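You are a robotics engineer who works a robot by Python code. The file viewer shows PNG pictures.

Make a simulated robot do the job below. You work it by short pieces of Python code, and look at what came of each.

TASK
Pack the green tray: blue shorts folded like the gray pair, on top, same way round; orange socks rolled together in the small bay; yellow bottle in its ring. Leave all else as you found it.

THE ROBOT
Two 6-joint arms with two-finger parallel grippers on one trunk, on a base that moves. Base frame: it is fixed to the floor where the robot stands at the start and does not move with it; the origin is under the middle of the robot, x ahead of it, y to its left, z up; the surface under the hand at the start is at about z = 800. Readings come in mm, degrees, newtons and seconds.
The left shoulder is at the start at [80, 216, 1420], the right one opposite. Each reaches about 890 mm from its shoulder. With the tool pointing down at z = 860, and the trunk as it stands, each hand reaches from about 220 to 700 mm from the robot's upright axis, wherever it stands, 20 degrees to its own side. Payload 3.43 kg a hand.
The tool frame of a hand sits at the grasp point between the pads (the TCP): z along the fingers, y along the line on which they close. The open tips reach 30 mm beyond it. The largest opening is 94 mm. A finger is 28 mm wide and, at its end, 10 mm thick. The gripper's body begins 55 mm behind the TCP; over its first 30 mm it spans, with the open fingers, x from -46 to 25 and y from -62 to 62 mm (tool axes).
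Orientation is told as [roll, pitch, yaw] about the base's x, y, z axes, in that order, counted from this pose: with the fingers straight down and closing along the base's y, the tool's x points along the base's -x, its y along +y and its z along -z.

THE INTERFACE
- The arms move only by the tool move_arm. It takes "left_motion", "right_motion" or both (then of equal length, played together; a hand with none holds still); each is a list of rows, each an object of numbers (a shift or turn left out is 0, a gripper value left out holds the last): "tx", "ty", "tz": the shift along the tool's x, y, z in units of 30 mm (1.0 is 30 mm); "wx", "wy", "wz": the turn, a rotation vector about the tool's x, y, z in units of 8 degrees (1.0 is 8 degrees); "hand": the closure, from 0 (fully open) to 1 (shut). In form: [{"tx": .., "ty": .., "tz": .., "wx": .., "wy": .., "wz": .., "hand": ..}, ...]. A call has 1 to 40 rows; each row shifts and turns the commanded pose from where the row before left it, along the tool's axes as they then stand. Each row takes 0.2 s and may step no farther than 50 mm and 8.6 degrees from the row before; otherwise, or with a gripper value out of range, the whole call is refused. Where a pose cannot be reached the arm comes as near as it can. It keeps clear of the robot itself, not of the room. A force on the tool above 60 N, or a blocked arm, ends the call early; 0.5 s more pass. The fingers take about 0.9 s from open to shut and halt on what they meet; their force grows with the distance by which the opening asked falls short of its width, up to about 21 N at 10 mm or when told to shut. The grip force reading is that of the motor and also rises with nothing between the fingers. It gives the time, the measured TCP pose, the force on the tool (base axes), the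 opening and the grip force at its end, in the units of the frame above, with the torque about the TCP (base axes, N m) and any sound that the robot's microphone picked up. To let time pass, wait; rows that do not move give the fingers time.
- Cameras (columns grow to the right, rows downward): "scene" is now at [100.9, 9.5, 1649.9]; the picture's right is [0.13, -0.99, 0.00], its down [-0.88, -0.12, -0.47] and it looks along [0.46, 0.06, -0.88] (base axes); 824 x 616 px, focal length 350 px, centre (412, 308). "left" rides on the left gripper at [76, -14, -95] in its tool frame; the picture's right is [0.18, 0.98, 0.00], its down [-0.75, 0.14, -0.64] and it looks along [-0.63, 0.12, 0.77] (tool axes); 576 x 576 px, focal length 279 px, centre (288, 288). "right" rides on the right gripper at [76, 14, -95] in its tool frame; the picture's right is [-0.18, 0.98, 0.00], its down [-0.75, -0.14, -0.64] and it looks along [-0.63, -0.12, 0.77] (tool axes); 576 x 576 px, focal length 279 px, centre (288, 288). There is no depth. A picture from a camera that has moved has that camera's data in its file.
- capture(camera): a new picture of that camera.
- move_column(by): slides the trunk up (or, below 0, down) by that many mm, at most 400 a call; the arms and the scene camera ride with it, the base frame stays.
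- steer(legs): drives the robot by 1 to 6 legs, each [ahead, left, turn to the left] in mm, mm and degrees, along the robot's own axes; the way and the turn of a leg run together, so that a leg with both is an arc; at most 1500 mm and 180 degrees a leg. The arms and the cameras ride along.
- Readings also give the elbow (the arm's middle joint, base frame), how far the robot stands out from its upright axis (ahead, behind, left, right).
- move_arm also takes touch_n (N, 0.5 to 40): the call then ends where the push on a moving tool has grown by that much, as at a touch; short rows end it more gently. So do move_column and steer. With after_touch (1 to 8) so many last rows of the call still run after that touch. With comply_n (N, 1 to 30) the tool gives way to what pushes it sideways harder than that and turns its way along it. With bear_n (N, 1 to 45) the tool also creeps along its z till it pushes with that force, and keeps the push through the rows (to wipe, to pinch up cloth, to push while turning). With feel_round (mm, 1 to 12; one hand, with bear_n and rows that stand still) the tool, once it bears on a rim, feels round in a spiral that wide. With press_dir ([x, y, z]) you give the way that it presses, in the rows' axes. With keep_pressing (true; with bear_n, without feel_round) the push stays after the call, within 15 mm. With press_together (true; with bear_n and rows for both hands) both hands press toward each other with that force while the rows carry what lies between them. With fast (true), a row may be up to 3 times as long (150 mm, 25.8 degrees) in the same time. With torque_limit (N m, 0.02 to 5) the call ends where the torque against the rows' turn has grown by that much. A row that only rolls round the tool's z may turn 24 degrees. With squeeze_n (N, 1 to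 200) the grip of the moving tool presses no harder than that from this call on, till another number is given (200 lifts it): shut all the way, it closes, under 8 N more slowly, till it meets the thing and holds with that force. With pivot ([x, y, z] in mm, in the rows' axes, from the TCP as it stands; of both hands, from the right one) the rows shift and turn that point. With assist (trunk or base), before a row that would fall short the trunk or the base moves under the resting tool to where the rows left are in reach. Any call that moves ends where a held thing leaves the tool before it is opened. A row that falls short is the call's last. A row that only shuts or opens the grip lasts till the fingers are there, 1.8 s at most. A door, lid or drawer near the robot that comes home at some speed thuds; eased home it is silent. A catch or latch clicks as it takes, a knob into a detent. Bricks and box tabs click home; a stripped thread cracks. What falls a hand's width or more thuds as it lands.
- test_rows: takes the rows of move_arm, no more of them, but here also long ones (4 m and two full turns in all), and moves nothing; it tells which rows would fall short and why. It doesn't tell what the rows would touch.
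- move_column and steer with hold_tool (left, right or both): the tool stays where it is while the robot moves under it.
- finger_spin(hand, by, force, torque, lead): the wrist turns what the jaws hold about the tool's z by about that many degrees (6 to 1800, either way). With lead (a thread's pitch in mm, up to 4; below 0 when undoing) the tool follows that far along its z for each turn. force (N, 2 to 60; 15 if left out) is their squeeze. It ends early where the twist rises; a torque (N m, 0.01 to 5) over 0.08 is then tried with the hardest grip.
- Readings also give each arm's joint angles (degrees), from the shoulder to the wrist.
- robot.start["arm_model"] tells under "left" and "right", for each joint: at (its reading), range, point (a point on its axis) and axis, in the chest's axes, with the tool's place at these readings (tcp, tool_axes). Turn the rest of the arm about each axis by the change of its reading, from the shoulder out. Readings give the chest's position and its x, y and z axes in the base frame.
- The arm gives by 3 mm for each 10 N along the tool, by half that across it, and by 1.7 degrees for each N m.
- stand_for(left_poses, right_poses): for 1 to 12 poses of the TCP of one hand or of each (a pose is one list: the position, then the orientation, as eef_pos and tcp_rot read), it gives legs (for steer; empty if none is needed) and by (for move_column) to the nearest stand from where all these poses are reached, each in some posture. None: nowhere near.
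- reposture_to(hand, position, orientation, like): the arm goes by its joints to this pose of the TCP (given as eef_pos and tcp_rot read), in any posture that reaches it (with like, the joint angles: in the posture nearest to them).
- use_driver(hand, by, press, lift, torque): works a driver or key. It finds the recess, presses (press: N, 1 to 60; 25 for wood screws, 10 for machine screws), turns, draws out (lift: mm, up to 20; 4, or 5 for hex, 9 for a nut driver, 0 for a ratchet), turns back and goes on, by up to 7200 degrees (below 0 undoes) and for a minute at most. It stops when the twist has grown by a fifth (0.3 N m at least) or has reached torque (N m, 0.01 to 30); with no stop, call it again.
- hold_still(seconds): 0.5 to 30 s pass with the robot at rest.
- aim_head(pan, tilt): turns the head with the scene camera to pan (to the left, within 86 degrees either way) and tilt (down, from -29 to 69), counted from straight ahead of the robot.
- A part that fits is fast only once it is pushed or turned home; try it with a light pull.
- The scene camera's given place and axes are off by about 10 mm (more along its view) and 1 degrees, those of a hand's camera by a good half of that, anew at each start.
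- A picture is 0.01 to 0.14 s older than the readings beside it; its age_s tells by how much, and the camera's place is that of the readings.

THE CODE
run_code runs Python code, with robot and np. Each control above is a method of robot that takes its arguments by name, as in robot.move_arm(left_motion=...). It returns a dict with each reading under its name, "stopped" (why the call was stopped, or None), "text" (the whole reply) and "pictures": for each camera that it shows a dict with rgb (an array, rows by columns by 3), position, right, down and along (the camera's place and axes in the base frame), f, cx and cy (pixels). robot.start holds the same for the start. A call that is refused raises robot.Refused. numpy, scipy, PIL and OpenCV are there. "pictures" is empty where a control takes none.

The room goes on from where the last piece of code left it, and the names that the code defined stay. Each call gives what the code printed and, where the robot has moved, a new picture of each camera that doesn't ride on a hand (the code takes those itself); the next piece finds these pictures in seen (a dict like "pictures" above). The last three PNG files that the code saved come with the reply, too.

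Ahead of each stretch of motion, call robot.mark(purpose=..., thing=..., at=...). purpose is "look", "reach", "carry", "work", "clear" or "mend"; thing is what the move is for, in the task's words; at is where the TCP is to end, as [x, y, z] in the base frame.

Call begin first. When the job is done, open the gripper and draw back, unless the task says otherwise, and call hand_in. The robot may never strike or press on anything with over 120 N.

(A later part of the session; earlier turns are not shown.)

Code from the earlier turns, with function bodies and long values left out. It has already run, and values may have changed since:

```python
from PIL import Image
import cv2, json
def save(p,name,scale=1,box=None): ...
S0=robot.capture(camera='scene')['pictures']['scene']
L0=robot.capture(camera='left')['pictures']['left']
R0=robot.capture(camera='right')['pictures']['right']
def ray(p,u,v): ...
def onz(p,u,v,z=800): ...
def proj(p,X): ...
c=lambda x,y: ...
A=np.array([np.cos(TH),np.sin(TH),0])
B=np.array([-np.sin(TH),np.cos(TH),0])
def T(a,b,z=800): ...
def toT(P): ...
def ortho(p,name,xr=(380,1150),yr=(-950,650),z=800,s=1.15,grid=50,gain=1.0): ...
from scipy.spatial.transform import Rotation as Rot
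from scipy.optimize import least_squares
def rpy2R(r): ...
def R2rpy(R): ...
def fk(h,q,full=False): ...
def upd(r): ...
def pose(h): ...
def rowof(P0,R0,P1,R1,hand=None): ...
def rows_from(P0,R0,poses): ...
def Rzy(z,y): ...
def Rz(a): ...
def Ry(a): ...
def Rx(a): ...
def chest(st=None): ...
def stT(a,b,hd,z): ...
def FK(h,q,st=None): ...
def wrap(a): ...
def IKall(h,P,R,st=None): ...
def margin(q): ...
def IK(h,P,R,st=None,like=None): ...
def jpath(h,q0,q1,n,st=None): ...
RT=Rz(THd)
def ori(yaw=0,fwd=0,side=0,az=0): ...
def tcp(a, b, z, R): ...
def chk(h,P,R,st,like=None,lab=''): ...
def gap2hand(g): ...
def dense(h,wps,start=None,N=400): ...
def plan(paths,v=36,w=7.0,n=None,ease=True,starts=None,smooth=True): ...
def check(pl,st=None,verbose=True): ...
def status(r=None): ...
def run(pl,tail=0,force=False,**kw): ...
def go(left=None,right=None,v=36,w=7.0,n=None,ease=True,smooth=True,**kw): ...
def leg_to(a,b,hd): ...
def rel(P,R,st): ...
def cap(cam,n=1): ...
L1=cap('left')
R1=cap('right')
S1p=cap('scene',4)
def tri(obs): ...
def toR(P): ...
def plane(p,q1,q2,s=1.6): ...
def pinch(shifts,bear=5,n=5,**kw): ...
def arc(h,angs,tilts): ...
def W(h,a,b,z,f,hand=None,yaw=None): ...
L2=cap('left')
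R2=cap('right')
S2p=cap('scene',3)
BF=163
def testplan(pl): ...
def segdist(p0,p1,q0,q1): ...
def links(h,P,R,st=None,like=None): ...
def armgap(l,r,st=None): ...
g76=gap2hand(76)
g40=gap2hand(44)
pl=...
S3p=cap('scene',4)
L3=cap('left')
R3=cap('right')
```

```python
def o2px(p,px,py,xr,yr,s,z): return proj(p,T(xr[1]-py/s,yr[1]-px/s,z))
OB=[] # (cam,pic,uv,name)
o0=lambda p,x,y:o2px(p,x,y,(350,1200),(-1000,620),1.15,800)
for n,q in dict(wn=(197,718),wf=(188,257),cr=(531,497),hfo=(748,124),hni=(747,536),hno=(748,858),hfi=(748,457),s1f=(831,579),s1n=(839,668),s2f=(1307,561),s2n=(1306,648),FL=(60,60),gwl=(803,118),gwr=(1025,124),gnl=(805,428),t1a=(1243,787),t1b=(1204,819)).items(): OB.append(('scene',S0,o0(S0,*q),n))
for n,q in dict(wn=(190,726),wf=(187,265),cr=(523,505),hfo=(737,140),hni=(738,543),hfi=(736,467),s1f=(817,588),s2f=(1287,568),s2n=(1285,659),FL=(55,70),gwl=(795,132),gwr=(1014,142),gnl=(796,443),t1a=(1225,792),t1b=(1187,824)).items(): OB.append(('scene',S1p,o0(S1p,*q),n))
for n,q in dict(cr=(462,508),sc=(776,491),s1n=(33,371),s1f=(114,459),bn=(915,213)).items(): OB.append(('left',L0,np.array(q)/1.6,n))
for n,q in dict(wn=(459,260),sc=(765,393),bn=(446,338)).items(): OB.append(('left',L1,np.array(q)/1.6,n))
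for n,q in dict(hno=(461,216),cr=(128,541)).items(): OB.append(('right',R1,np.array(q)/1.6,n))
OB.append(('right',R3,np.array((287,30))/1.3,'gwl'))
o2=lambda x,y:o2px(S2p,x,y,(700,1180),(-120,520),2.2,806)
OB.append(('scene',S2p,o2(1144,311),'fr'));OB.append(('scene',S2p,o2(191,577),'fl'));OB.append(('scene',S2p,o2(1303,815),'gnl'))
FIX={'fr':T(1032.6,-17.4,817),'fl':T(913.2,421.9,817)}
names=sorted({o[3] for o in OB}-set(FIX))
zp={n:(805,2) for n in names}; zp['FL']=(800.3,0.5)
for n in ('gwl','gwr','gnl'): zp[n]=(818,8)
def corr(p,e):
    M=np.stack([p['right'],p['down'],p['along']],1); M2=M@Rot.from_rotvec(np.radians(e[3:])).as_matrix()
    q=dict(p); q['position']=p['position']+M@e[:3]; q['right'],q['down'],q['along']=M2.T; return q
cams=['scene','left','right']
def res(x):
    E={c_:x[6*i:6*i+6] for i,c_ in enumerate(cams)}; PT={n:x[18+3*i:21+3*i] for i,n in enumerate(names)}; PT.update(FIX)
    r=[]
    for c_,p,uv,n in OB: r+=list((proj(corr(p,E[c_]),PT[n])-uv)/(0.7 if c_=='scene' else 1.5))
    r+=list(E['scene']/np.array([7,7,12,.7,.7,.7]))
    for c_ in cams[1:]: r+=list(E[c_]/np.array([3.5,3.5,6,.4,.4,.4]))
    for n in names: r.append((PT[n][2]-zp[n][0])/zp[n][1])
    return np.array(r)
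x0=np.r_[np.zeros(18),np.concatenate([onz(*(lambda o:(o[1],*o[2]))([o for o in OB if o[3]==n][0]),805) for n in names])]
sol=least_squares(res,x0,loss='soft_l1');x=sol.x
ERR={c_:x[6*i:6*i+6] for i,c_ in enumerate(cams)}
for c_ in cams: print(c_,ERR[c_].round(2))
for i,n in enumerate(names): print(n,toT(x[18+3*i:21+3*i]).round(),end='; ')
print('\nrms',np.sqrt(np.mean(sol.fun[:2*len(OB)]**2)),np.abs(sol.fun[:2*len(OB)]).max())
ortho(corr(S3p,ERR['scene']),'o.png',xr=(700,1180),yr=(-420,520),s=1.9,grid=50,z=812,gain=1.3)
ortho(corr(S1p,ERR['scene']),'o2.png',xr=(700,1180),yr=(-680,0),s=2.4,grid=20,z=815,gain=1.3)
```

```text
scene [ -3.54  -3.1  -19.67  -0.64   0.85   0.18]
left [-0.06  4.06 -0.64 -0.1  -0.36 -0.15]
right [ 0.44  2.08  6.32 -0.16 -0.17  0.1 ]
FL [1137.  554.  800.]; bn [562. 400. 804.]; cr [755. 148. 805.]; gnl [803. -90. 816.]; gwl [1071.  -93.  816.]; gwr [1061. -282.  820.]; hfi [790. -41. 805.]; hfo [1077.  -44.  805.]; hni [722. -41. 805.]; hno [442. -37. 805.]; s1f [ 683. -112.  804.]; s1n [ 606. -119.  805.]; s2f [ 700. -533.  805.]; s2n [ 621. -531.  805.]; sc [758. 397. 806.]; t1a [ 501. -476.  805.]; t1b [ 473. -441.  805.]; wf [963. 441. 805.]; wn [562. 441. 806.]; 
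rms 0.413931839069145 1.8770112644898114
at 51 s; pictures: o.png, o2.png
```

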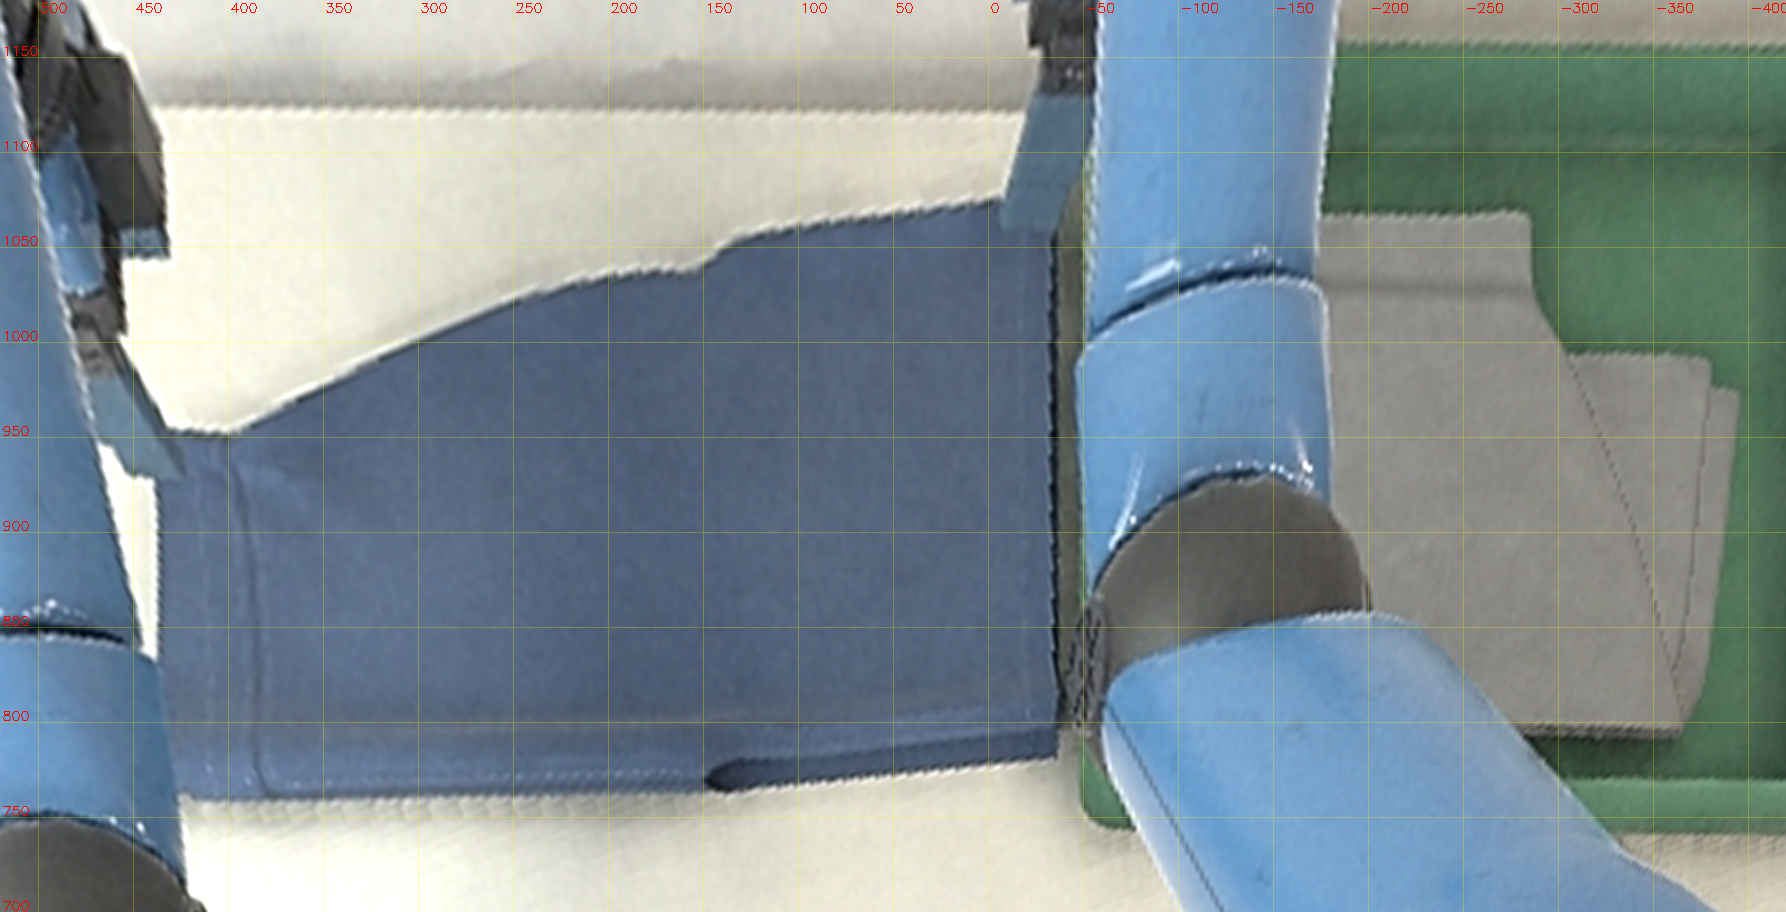

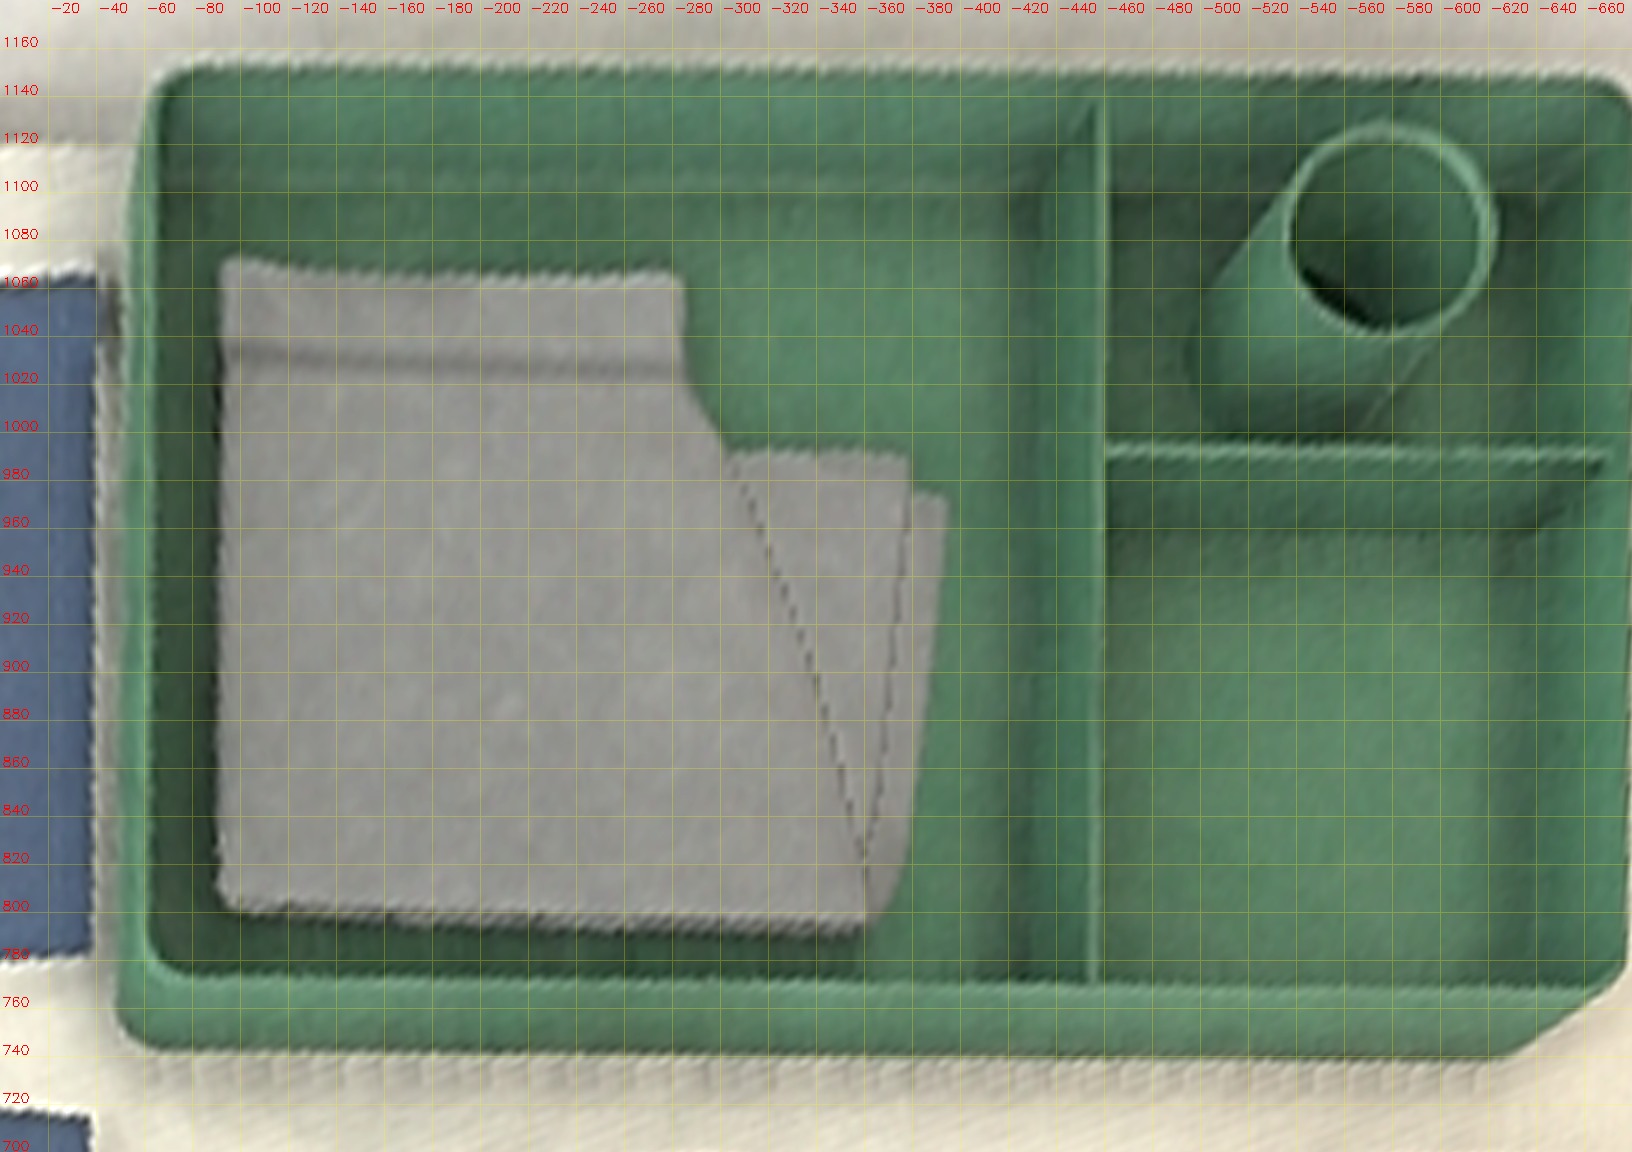

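```python
def cap(cam,n=1):
    ps=[robot.capture(camera=cam)['pictures'][cam] for i in range(n)]
    p=dict(ps[-1]); p['rgb']=np.mean([x['rgb'] for x in ps],0).astype(np.uint8); return corr(p,ERR[cam])
BF=162
l=W('left',818,BF,826,29,g76,0);r_=W('right',1012,BF,820,7,g76,0)
robot.mark(purpose='reach',thing='blue shorts',at=r_[0].tolist())
pl=plan({'left':[W('left',818,BF+40,872,29,g76,-5),l],'right':[W('right',1012,BF-15,872,11,g76,5),r_]})
run(pl)
L3=cap('left');R3=cap('right')
save(L3,'l.png',1.3);save(R3,'r.png',1.3)
```

```text
left rows 16 margin 5.9 min elbow z 899 max dq 9 bad [] q end [-39, 23, 0, 98, -11, -94, 20]
right rows 16 margin 10.1 min elbow z 1007 max dq 8 bad [] q end [-6, 55, 0, 44, -2, -92, 21]
left joints allow a turn about the tool's z of: [190.0, -90.0]
right joints allow a turn about the tool's z of: [150.0, -190.0]
t 54.7 stop None | robot [257. 122.] 15.0 chest z 1218.2
  left tip [818.  162.3 824.1] z [ 0.49  0.01 -0.87] y [0.   1.   0.01] gap 76.1 gf 0.1 F [0.9, 0.5, 1.9] q [-39, 23, 0, 98, -12, -94, 20]
  right tip [1011.9  161.4  819.4] z [ 0.12 -0.   -0.99] y [-0.  1. -0.] gap 76.1 gf 0.1 F [1.9, -0.7, -0.2] q [-6, 55, 0, 44, -3, -92, 20]
at 55 s; pictures: scene, l.png, r.png
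```

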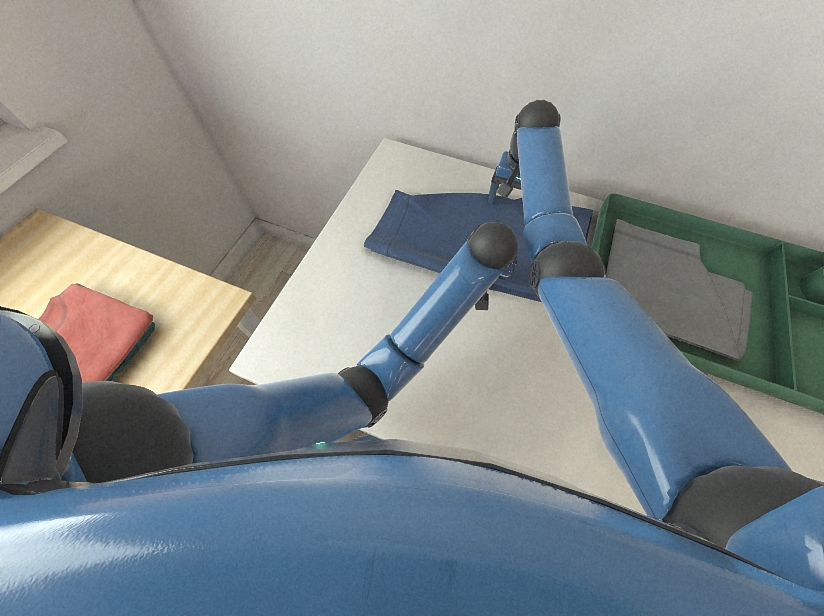

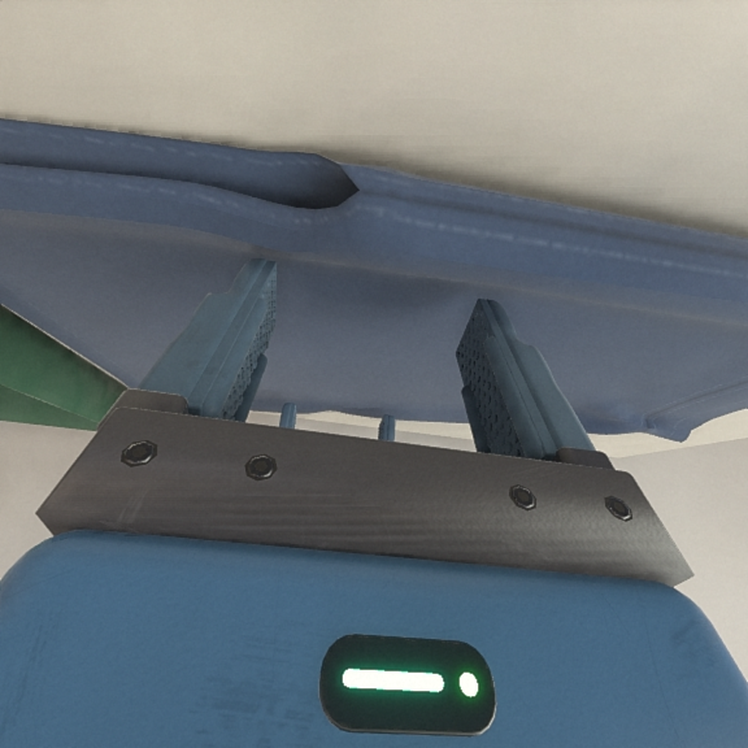

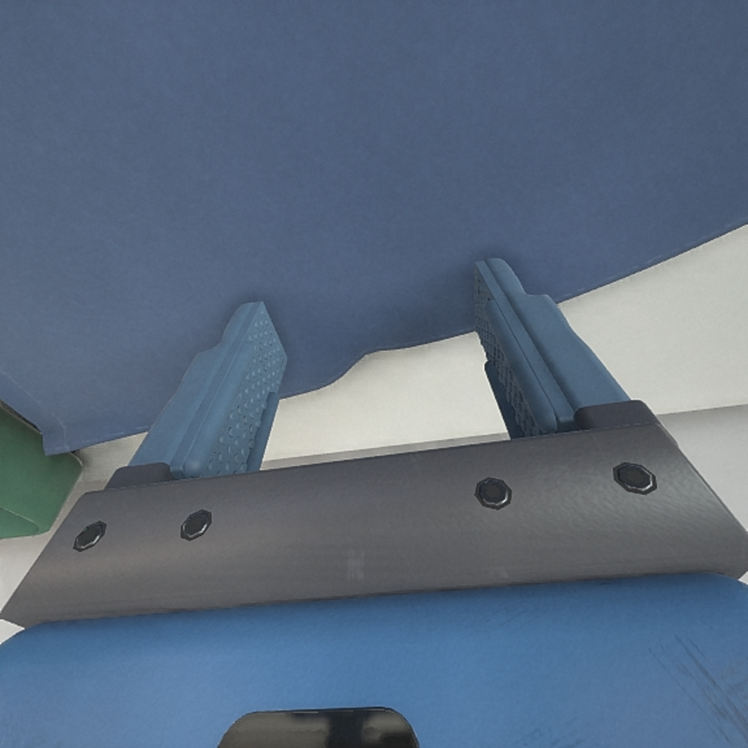

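```python
def down_rows(h,dz,n=8):
    P,R=pose(h); t=R.T@np.array([0,0,-dz])/30
    return [dict(tx=float(t[0]),ty=float(t[1]),tz=float(t[2]))]+[{}]*(n-1)
r=upd(robot.move_arm(left_motion=down_rows('left',9),right_motion=down_rows('right',9),bear_n=8));status()
r=pinch({'left':(0,0,0),'right':(0,0,0)},bear=8,n=6)
L3=cap('left');R3=cap('right')
save(L3,'l.png',1.6);save(R3,'r.png',1.6)
```

```text
t 56.5 stop None | robot [257. 122.] 15.0 chest z 1218.3
  left tip [820.6 162.1 811.6] z [ 0.49  0.   -0.87] y [0.   1.   0.01] gap 76.0 gf 0.2 F [1.2, 2.9, 5.3] q [-39, 22, 0, 96, -12, -91, 21]
  right tip [1012.7  161.6  805.7] z [ 0.12 -0.   -0.99] y [-0.  1. -0.] gap 76.0 gf 0.2 F [0.9, -0.6, 7.5] q [-6, 56, 0, 40, -3, -89, 20]
t 62.6 stop None | robot [257. 122.] 15.0 chest z 1218.2
  left tip [822.3 162.6 812.5] z [ 0.49  0.01 -0.87] y [0.   1.   0.01] gap 12.9 gf 19.1 F [2.1, 0.4, 8.4] q [-39, 23, 0, 96, -12, -91, 21]
  right tip [1013.5  162.5  806.5] z [ 0.13  0.   -0.99] y [-0.  1.  0.] gap 12.2 gf 20.7 F [-1.4, 0.5, 8.8] q [-6, 56, 0, 40, -2, -89, 20]
at 63 s; pictures: scene, l.png, r.png
```

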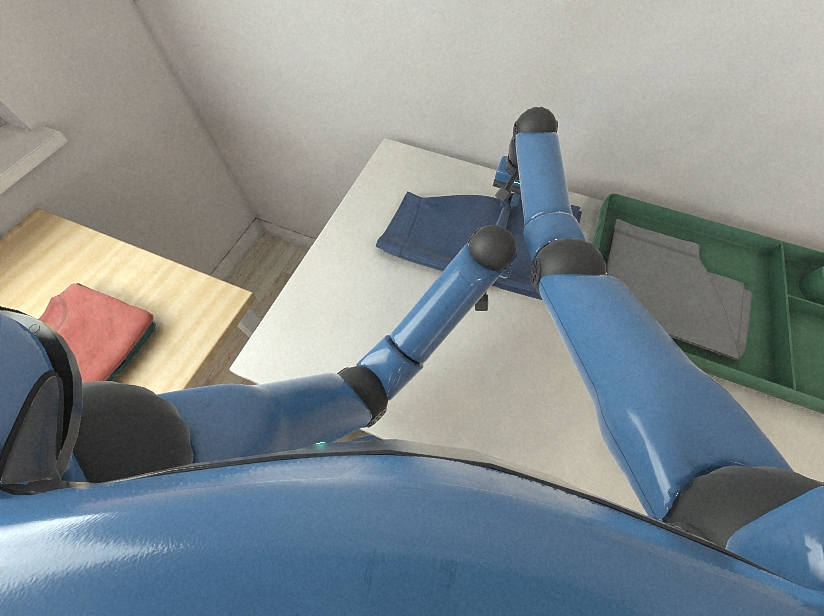

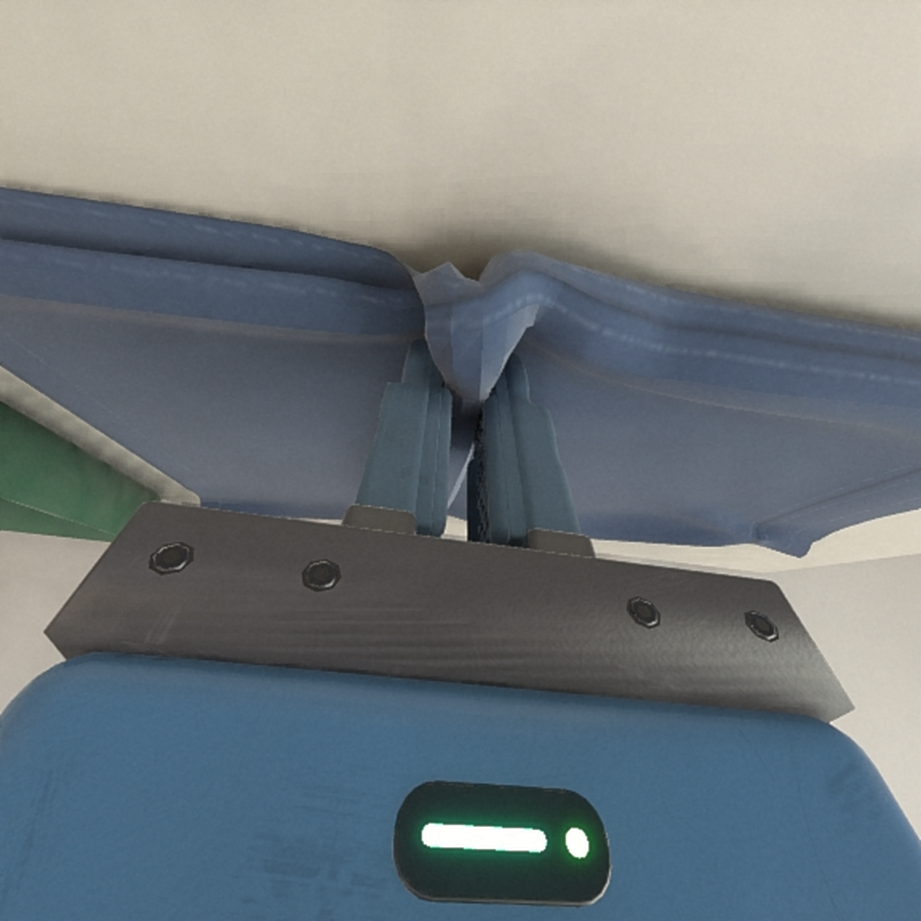

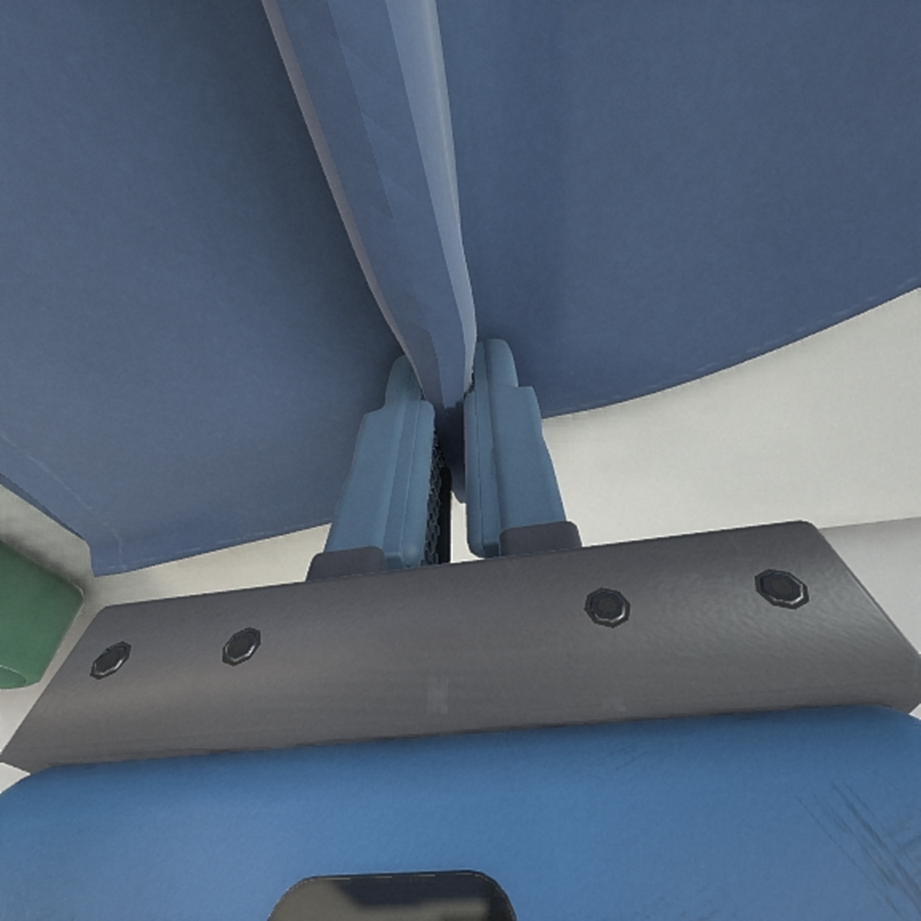

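```python
robot.mark(purpose='work',thing='blue shorts',at=(pose('right')[0]+[0,0,285]).tolist())
r=upd(robot.move_column(by=110));status()
L3=cap('left');R3=cap('right')
save(L3,'l.png',1.3);save(R3,'r.png',1.3)
```

```text
t 64.5 stop None | robot [257. 122.] 15.0 chest z 1328.1
  left tip [823.  162.7 916.9] z [ 0.49  0.01 -0.87] y [0.   1.   0.01] gap 12.0 gf 17.2 F [1.1, -0.4, -0.2] q [-39, 22, 0, 95, -12, -91, 21]
  right tip [1013.5  160.8  909.8] z [ 0.12 -0.   -0.99] y [-0.  1. -0.] gap 11.8 gf 19.3 F [0.7, -0.1, -1.5] q [-6, 55, 0, 40, -3, -89, 20]
at 65 s; pictures: scene, l.png, r.png
```

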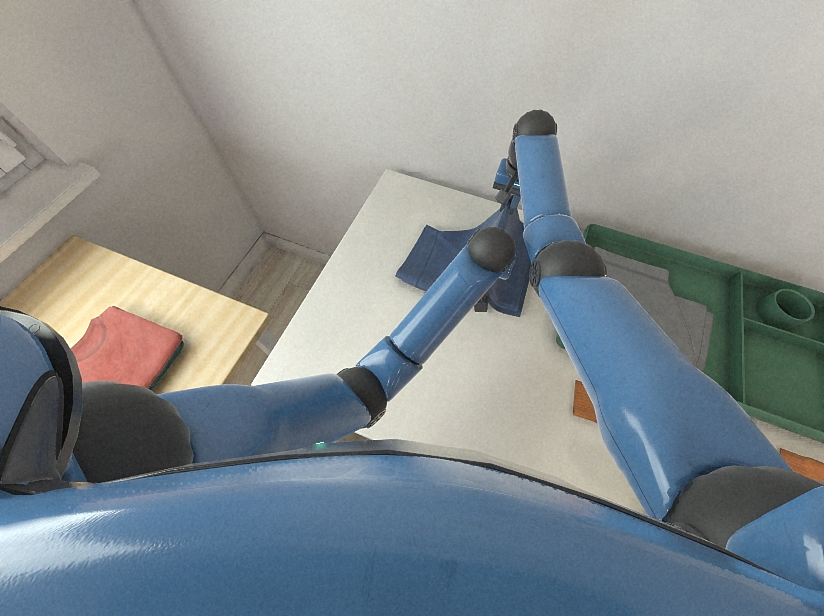

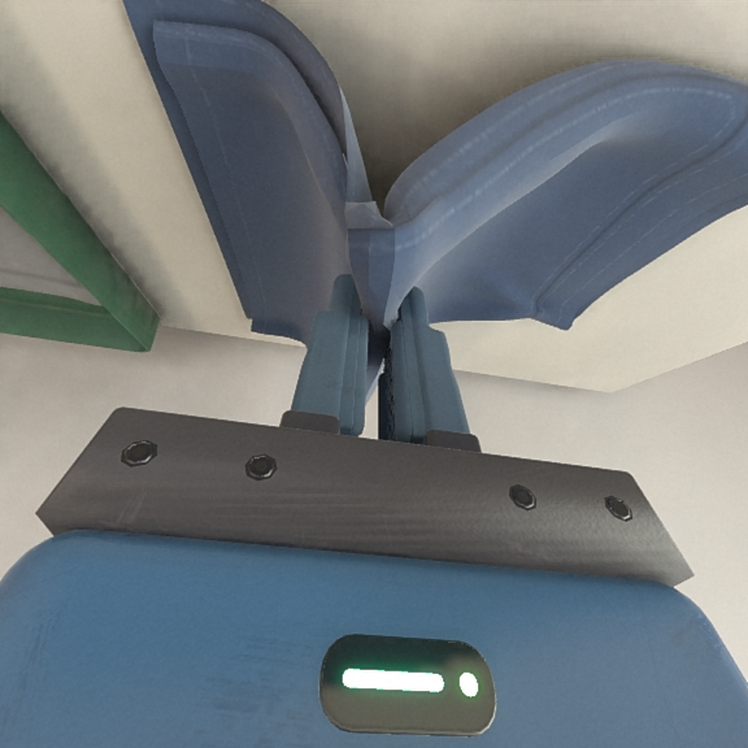

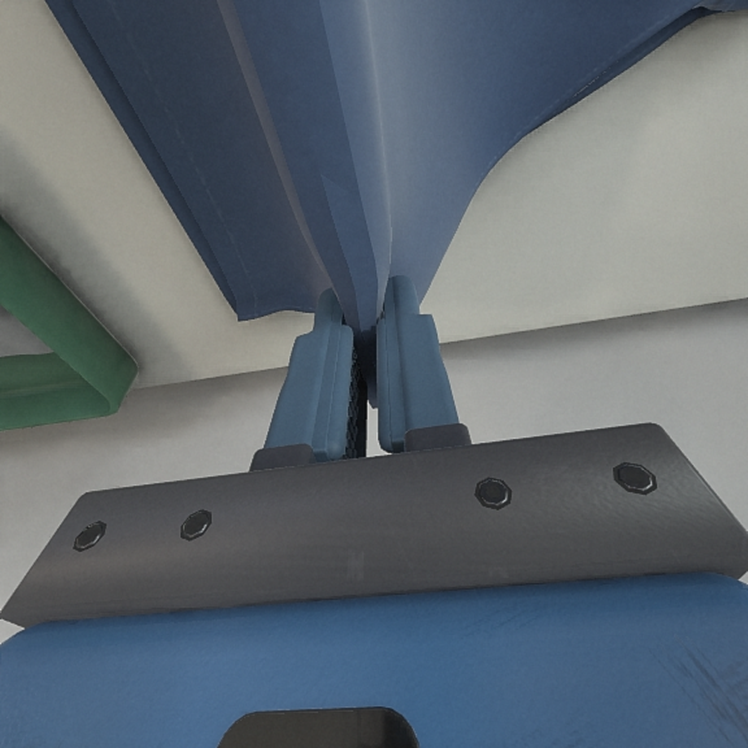

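```python
S1c=corr(S1p,ERR['scene']);R0c=corr(R0,ERR['right'])
def draw_cyl(im,p,a,b,z,r,col=(255,0,0),s=1,off=(0,0)):
    t=np.linspace(0,2*np.pi,60); P=T(a,b,z)+r*(np.cos(t)[:,None]*A+np.sin(t)[:,None]*B)
    uv=((proj(p,P)-np.array(off))*s).astype(np.int32); cv2.polylines(im,[uv],True,col,1)
def crop(p,box,s): return np.ascontiguousarray(np.array(Image.fromarray(p['rgb']).crop(box).resize(((box[2]-box[0])*s,(box[3]-box[1])*s),Image.LANCZOS)))
box=(610,380,740,465);im=crop(S1c,box,12)
for z,r in ((801,34),(960,35),(985,27),(1005,27),(1025,8)): draw_cyl(im,S1c,492,-313,z,r,s=12,off=box[:2])
Image.fromarray(im).save('s.png')
box=(150,220,330,380);im=crop(R0c,box,5)
for z,r in ((801,34),(850,35),(880,35)): draw_cyl(im,R0c,492,-313,z,r,s=5,off=box[:2])
Image.fromarray(im).save('r.png')
```

```text
at 65 s; pictures: s.png, r.png
```

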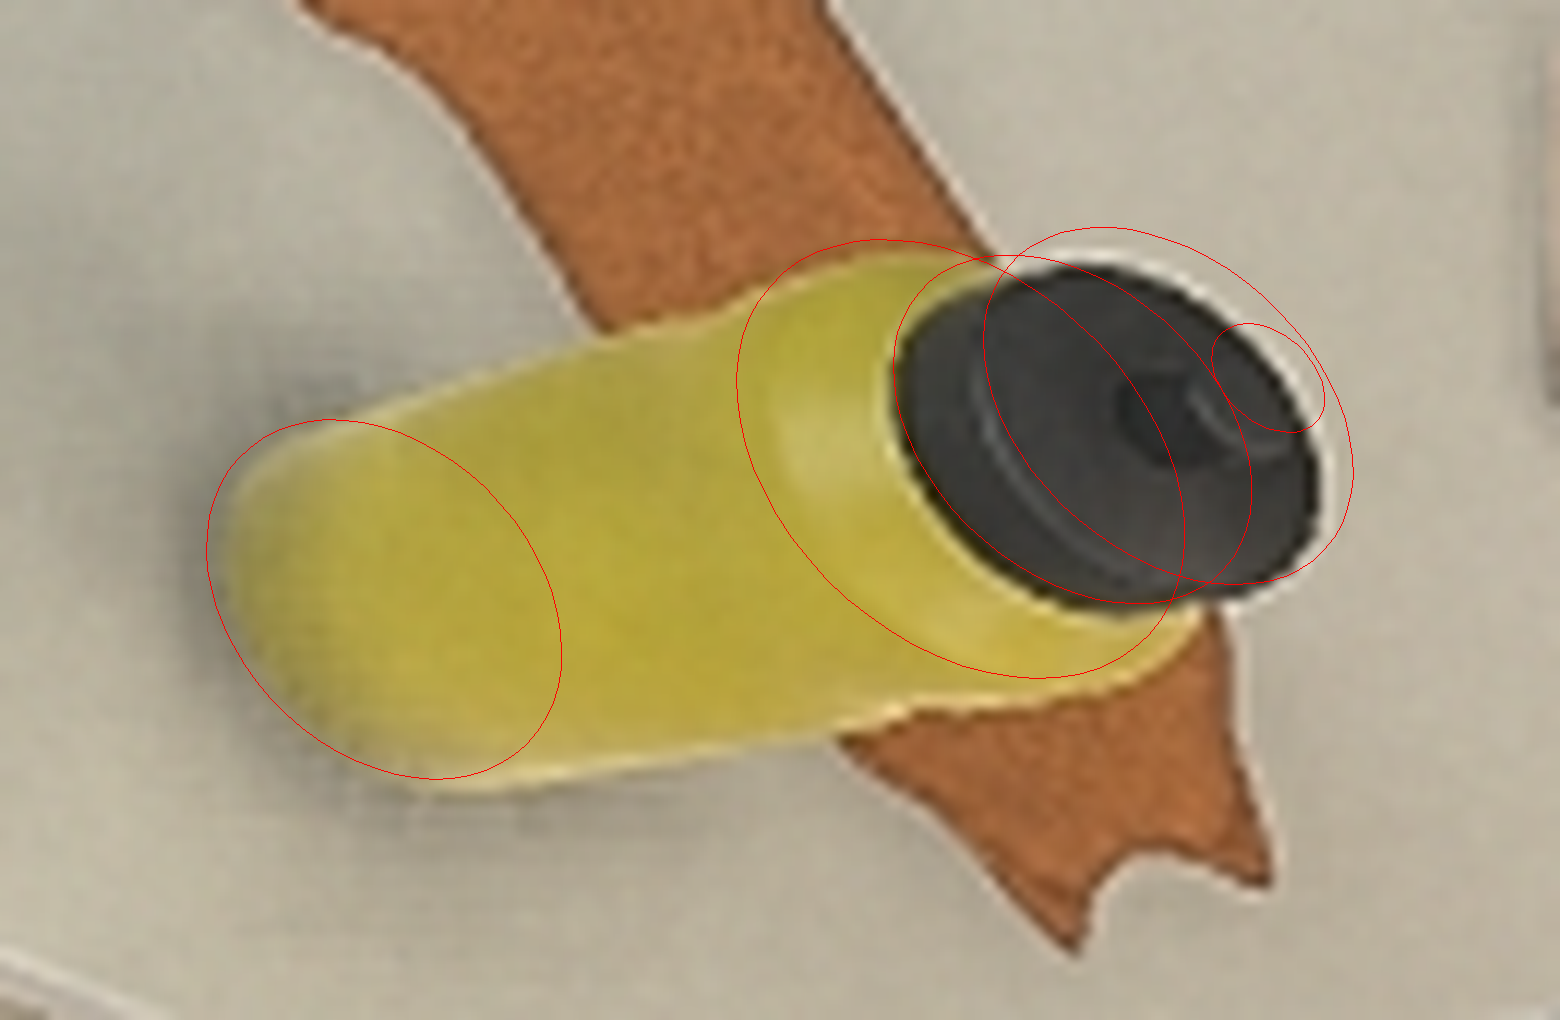

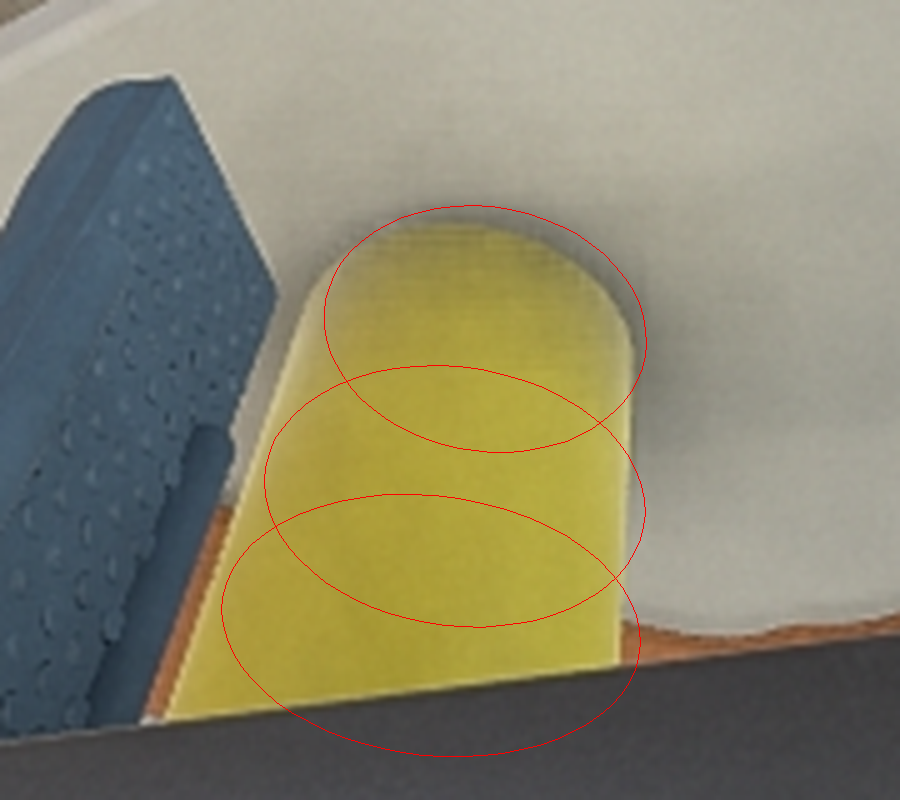

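```python
tips={h:pose(h)[0]+30*pose(h)[1][:,2] for h in ('left','right')}
mid=(tips['left']+tips['right'])/2
GR={h:(RT.T@(tips[h]-mid),RT.T@pose(h)[1]) for h in tips}
print(GR)
def bundle(a,b,z,yaw,tilt,hand=None):
    M=RT@Rz(yaw+90)@Ry(-tilt)@Rz(-90); out={}
    for h,(d,R) in GR.items():
        R2=M@R; out[h]=(T(a,b,z)+M@d-30*R2[:,2],R2,hand)
    return out
def bottle_gap(h,P,R,st):
    ls=links(h,P,R,st); return round(min(segdist(*x,T(490,-315,800),T(490,-315,1000)) for x in ls))
S4=stT(250,-195,0,1503)
for pz in ((1040,1125,25),(1075,1075,33),(1075,1075,40),(1005,988,35),(900,890,35),(830,838,35)):
    bd=bundle(pz[0],-244,pz[1],-91,pz[2])
    for h in bd:
        if chk(h,*bd[h][:2],S4,lab=str(pz)) is not None: print('     bottle',bottle_gap(h,*bd[h][:2],S4))
```

```text
{'left': (array([-95.22403213,   0.92450162,   3.54483701]), array([[-8.72913067e-01,  2.86156089e-04,  4.87875697e-01],
       [ 3.96621729e-03,  9.99970945e-01,  6.50988590e-03],
       [-4.87859659e-01,  7.61758549e-03, -8.72888839e-01]])), 'right': (array([95.22403213, -0.92450162, -3.54483701]), array([[-0.9925432 , -0.00222498,  0.12187305],
       [-0.00241952,  0.99999602, -0.00144824],
       [-0.12186934, -0.00173232, -0.99254464]]))}
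(1040, 1125, 25) left [-5, 52, 0, 46, 29, -73, -95] m 42 elbow [ 636.   -5. 1308.]
     bottle 461
(1040, 1125, 25) right [-9, 50, 0, 52, -11, -79, 102] m 36 elbow [ 628. -361. 1299.]
     bottle 333
(1075, 1075, 33) left unreachable
(1075, 1075, 33) right [-9, 53, 0, 36, -15, -58, 107] m 34 elbow [ 636. -360. 1313.]
     bottle 348
(1075, 1075, 40) left [-5, 51, 0, 33, 37, -49, -113] m 31 elbow [ 633.   -5. 1303.]
     bottle 456
(1075, 1075, 40) right [-10, 46, 0, 46, -17, -55, 108] m 44 elbow [ 612. -362. 1278.]
     bottle 307
(1005, 988, 35) left [-5, 38, 0, 44, 36, -50, -110] m 42 elbow [ 581.   -3. 1240.]
     bottle 404
(1005, 988, 35) right [-11, 34, 0, 53, -16, -56, 109] m 51 elbow [ 561. -367. 1225.]
     bottle 242
(900, 890, 35) left [-7, 20, 0, 56, 38, -45, -114] m 54 elbow [ 487.    2. 1175.]
     bottle 349
(900, 890, 35) right [-13, 17, 0, 63, -20, -49, 115] m 57 elbow [ 468. -378. 1168.]
     bottle 161
(830, 838, 35) left [-8, 10, 0, 59, 42, -39, -119] m 53 elbow [ 431.    7. 1154.]
     bottle 324
(830, 838, 35) right [-16, 8, 0, 66, -24, -44, 121] m 51 elbow [ 412. -388. 1149.]
     bottle 113
at 65 s; pictures: none, as the robot has not moved
```

```python
r=upd(robot.move_column(by=175));status()
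robot.mark(purpose='carry',thing='blue shorts',at=bundle(830,-244,838,-91,35)['right'][0].tolist())
tips={h:pose(h)[0]+30*pose(h)[1][:,2] for h in ('left','right')}
m0=toT((tips['left']+tips['right'])/2)
fin=bundle(1020,-244,1125,-91,24)
finrel={h:rel(*fin[h][:2],S4) for h in fin}
m1=toT(sum(finrel[h][0]+30*finrel[h][1][:,2] for h in fin)/2); print(m0,m1)
paths={'left':[],'right':[]}
for t in (0.25,0.5,0.75):
    m=m0+(m1-m0)*t; bd=bundle(m[0],m[1],m[2],-76*t,24*t*t)
    for h in bd: paths[h].append(bd[h])
for h in fin: paths[h].append(finrel[h])
pl=plan(paths,v=20,w=4.5); check(pl); t=testplan(pl)
print([armgap(l,r_) for l,r_ in zip(pl['left'],pl['right'])])
if 'every row' in t:
    run(pl)
L3=cap('left');R3=cap('right')
save(L3,'l.png',1.3);save(R3,'r.png',1.3)
```

```text
t 67.5 stop None | robot [257. 122.] 15.0 chest z 1503.1
  left tip [ 823.8  162.4 1090.9] z [ 0.49  0.01 -0.87] y [0.   1.   0.01] gap 12.0 gf 16.7 F [0.3, 0.8, -1.7] q [-39, 22, 0, 95, -12, -90, 21]
  right tip [1013.5  160.7 1084. ] z [ 0.12 -0.   -0.99] y [-0.  1. -0.] gap 11.8 gf 19.3 F [0.9, -0.6, -2.3] q [-6, 55, 0, 40, -3, -89, 20]
[ 918.62737666  161.56130242 1087.46532997] [1012.84858243  272.77877014 1124.4791    ]
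left rows 20 margin 24.7 min elbow z 1181 max dq 6 bad [] q end [-5, 48, 0, 54, 28, -77, -93]
right rows 20 margin 25.4 min elbow z 1281 max dq 5 bad [] q end [-10, 47, 0, 60, -11, -84, 101]
every row is in reach
[110, 126, 145, 163, 179, 192, 205, 215, 220, 220, 220, 220, 220, 220, 221, 221, 221, 220, 220, 220]
left rows 20 margin 24.7 min elbow z 1181 max dq 6 bad [] q end [-5, 48, 0, 54, 28, -77, -93]
right rows 20 margin 25.4 min elbow z 1281 max dq 5 bad [] q end [-10, 47, 0, 60, -11, -84, 101]
left joints allow a turn about the tool's z of: [80.0, -260.0]
right joints allow a turn about the tool's z of: [70.0, -270.0]
t 73.4 stop None | robot [257. 122.] 15.0 chest z 1503.2
  left tip [ 987.7  365.7 1129.8] z [ 0.47 -0.39 -0.79] y [0.88 0.22 0.41] gap 10.7 gf 14.4 F [1.1, -0.3, -1.6] q [-5, 47, 0, 55, 28, -78, -92]
  right tip [1035.2  180.9 1123.1] z [ 0.42 -0.02 -0.91] y [0.89 0.22 0.41] gap 11.8 gf 19.8 F [0.4, 0.8, -2.8] q [-10, 46, 0, 61, -11, -84, 101]
at 75 s; pictures: scene, l.png, r.png
```

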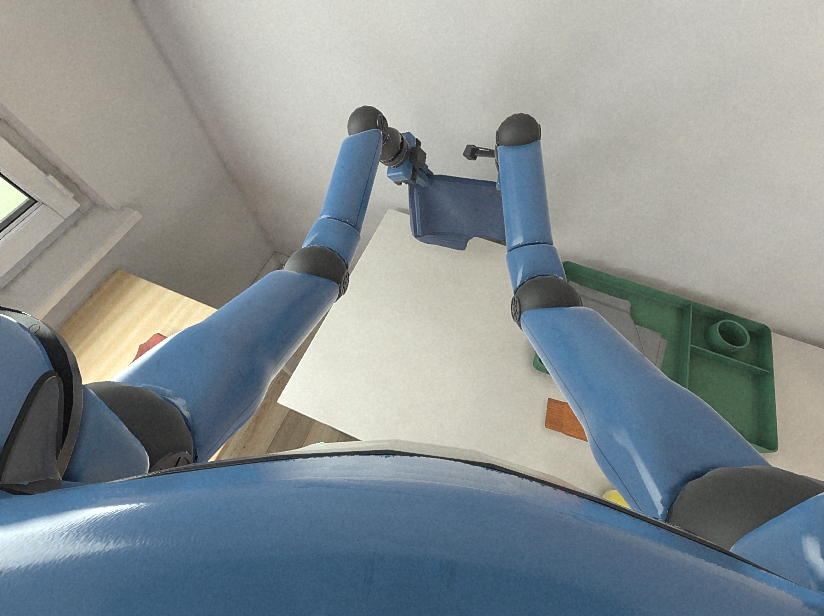

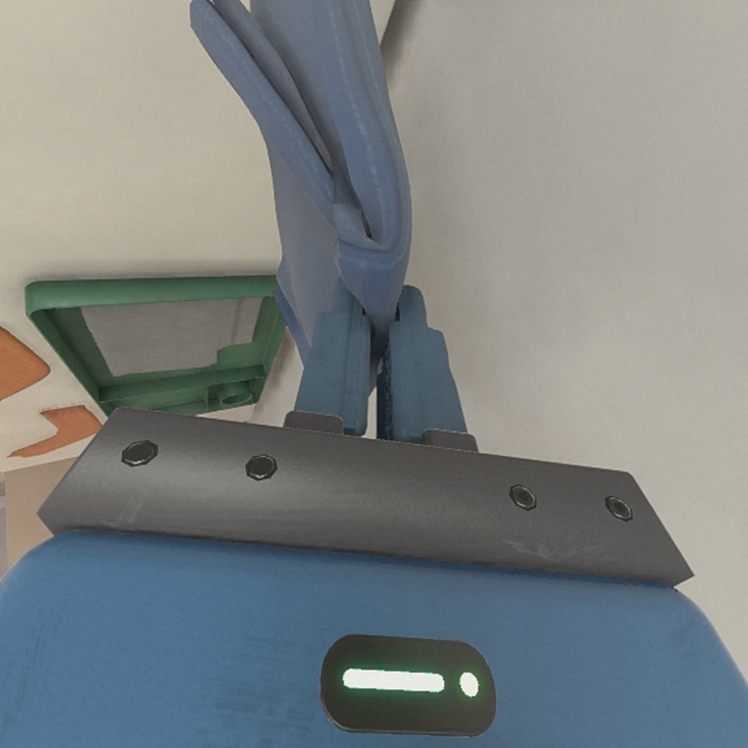

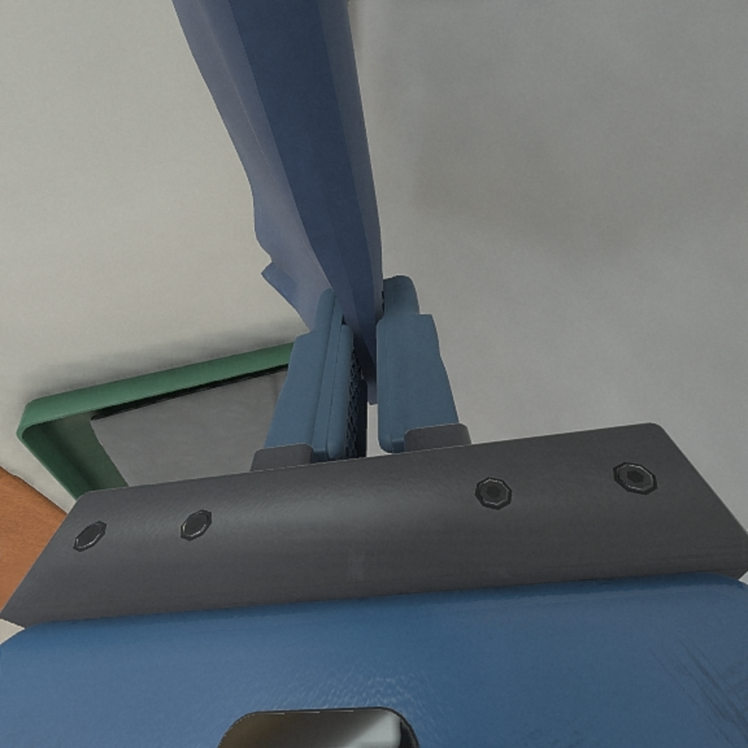

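```python
leg=leg_to(248,-195,0);print(leg)
r=upd(robot.steer(legs=[leg]));status()
S4p=cap('scene',3);L3=cap('left');R3=cap('right')
save(L3,'l.png',1.3);save(R3,'r.png',1.3);save(S4p,'s.png',5,(330,120,630,370))
```

```text
[-50.356059206257235, -313.9813302851622, -15.039669439867197]
t 77.4 stop None | robot [ 245. -201.] 0.0 chest z 1503.1
  left tip [1016.9 -150.1 1128.9] z [ 0.35 -0.5  -0.79] y [ 0.91 -0.02  0.41] gap 10.6 gf 14.5 F [1.6, 0.2, -0.8] q [-5, 47, 0, 55, 28, -78, -92]
  right tip [1015.9 -340.9 1122.8] z [ 0.4  -0.13 -0.91] y [ 0.91 -0.01  0.41] gap 11.7 gf 19.5 F [0.1, 1.0, -2.5] q [-10, 46, 0, 60, -11, -84, 101]
at 80 s; pictures: scene, l.png, r.png, s.png
```

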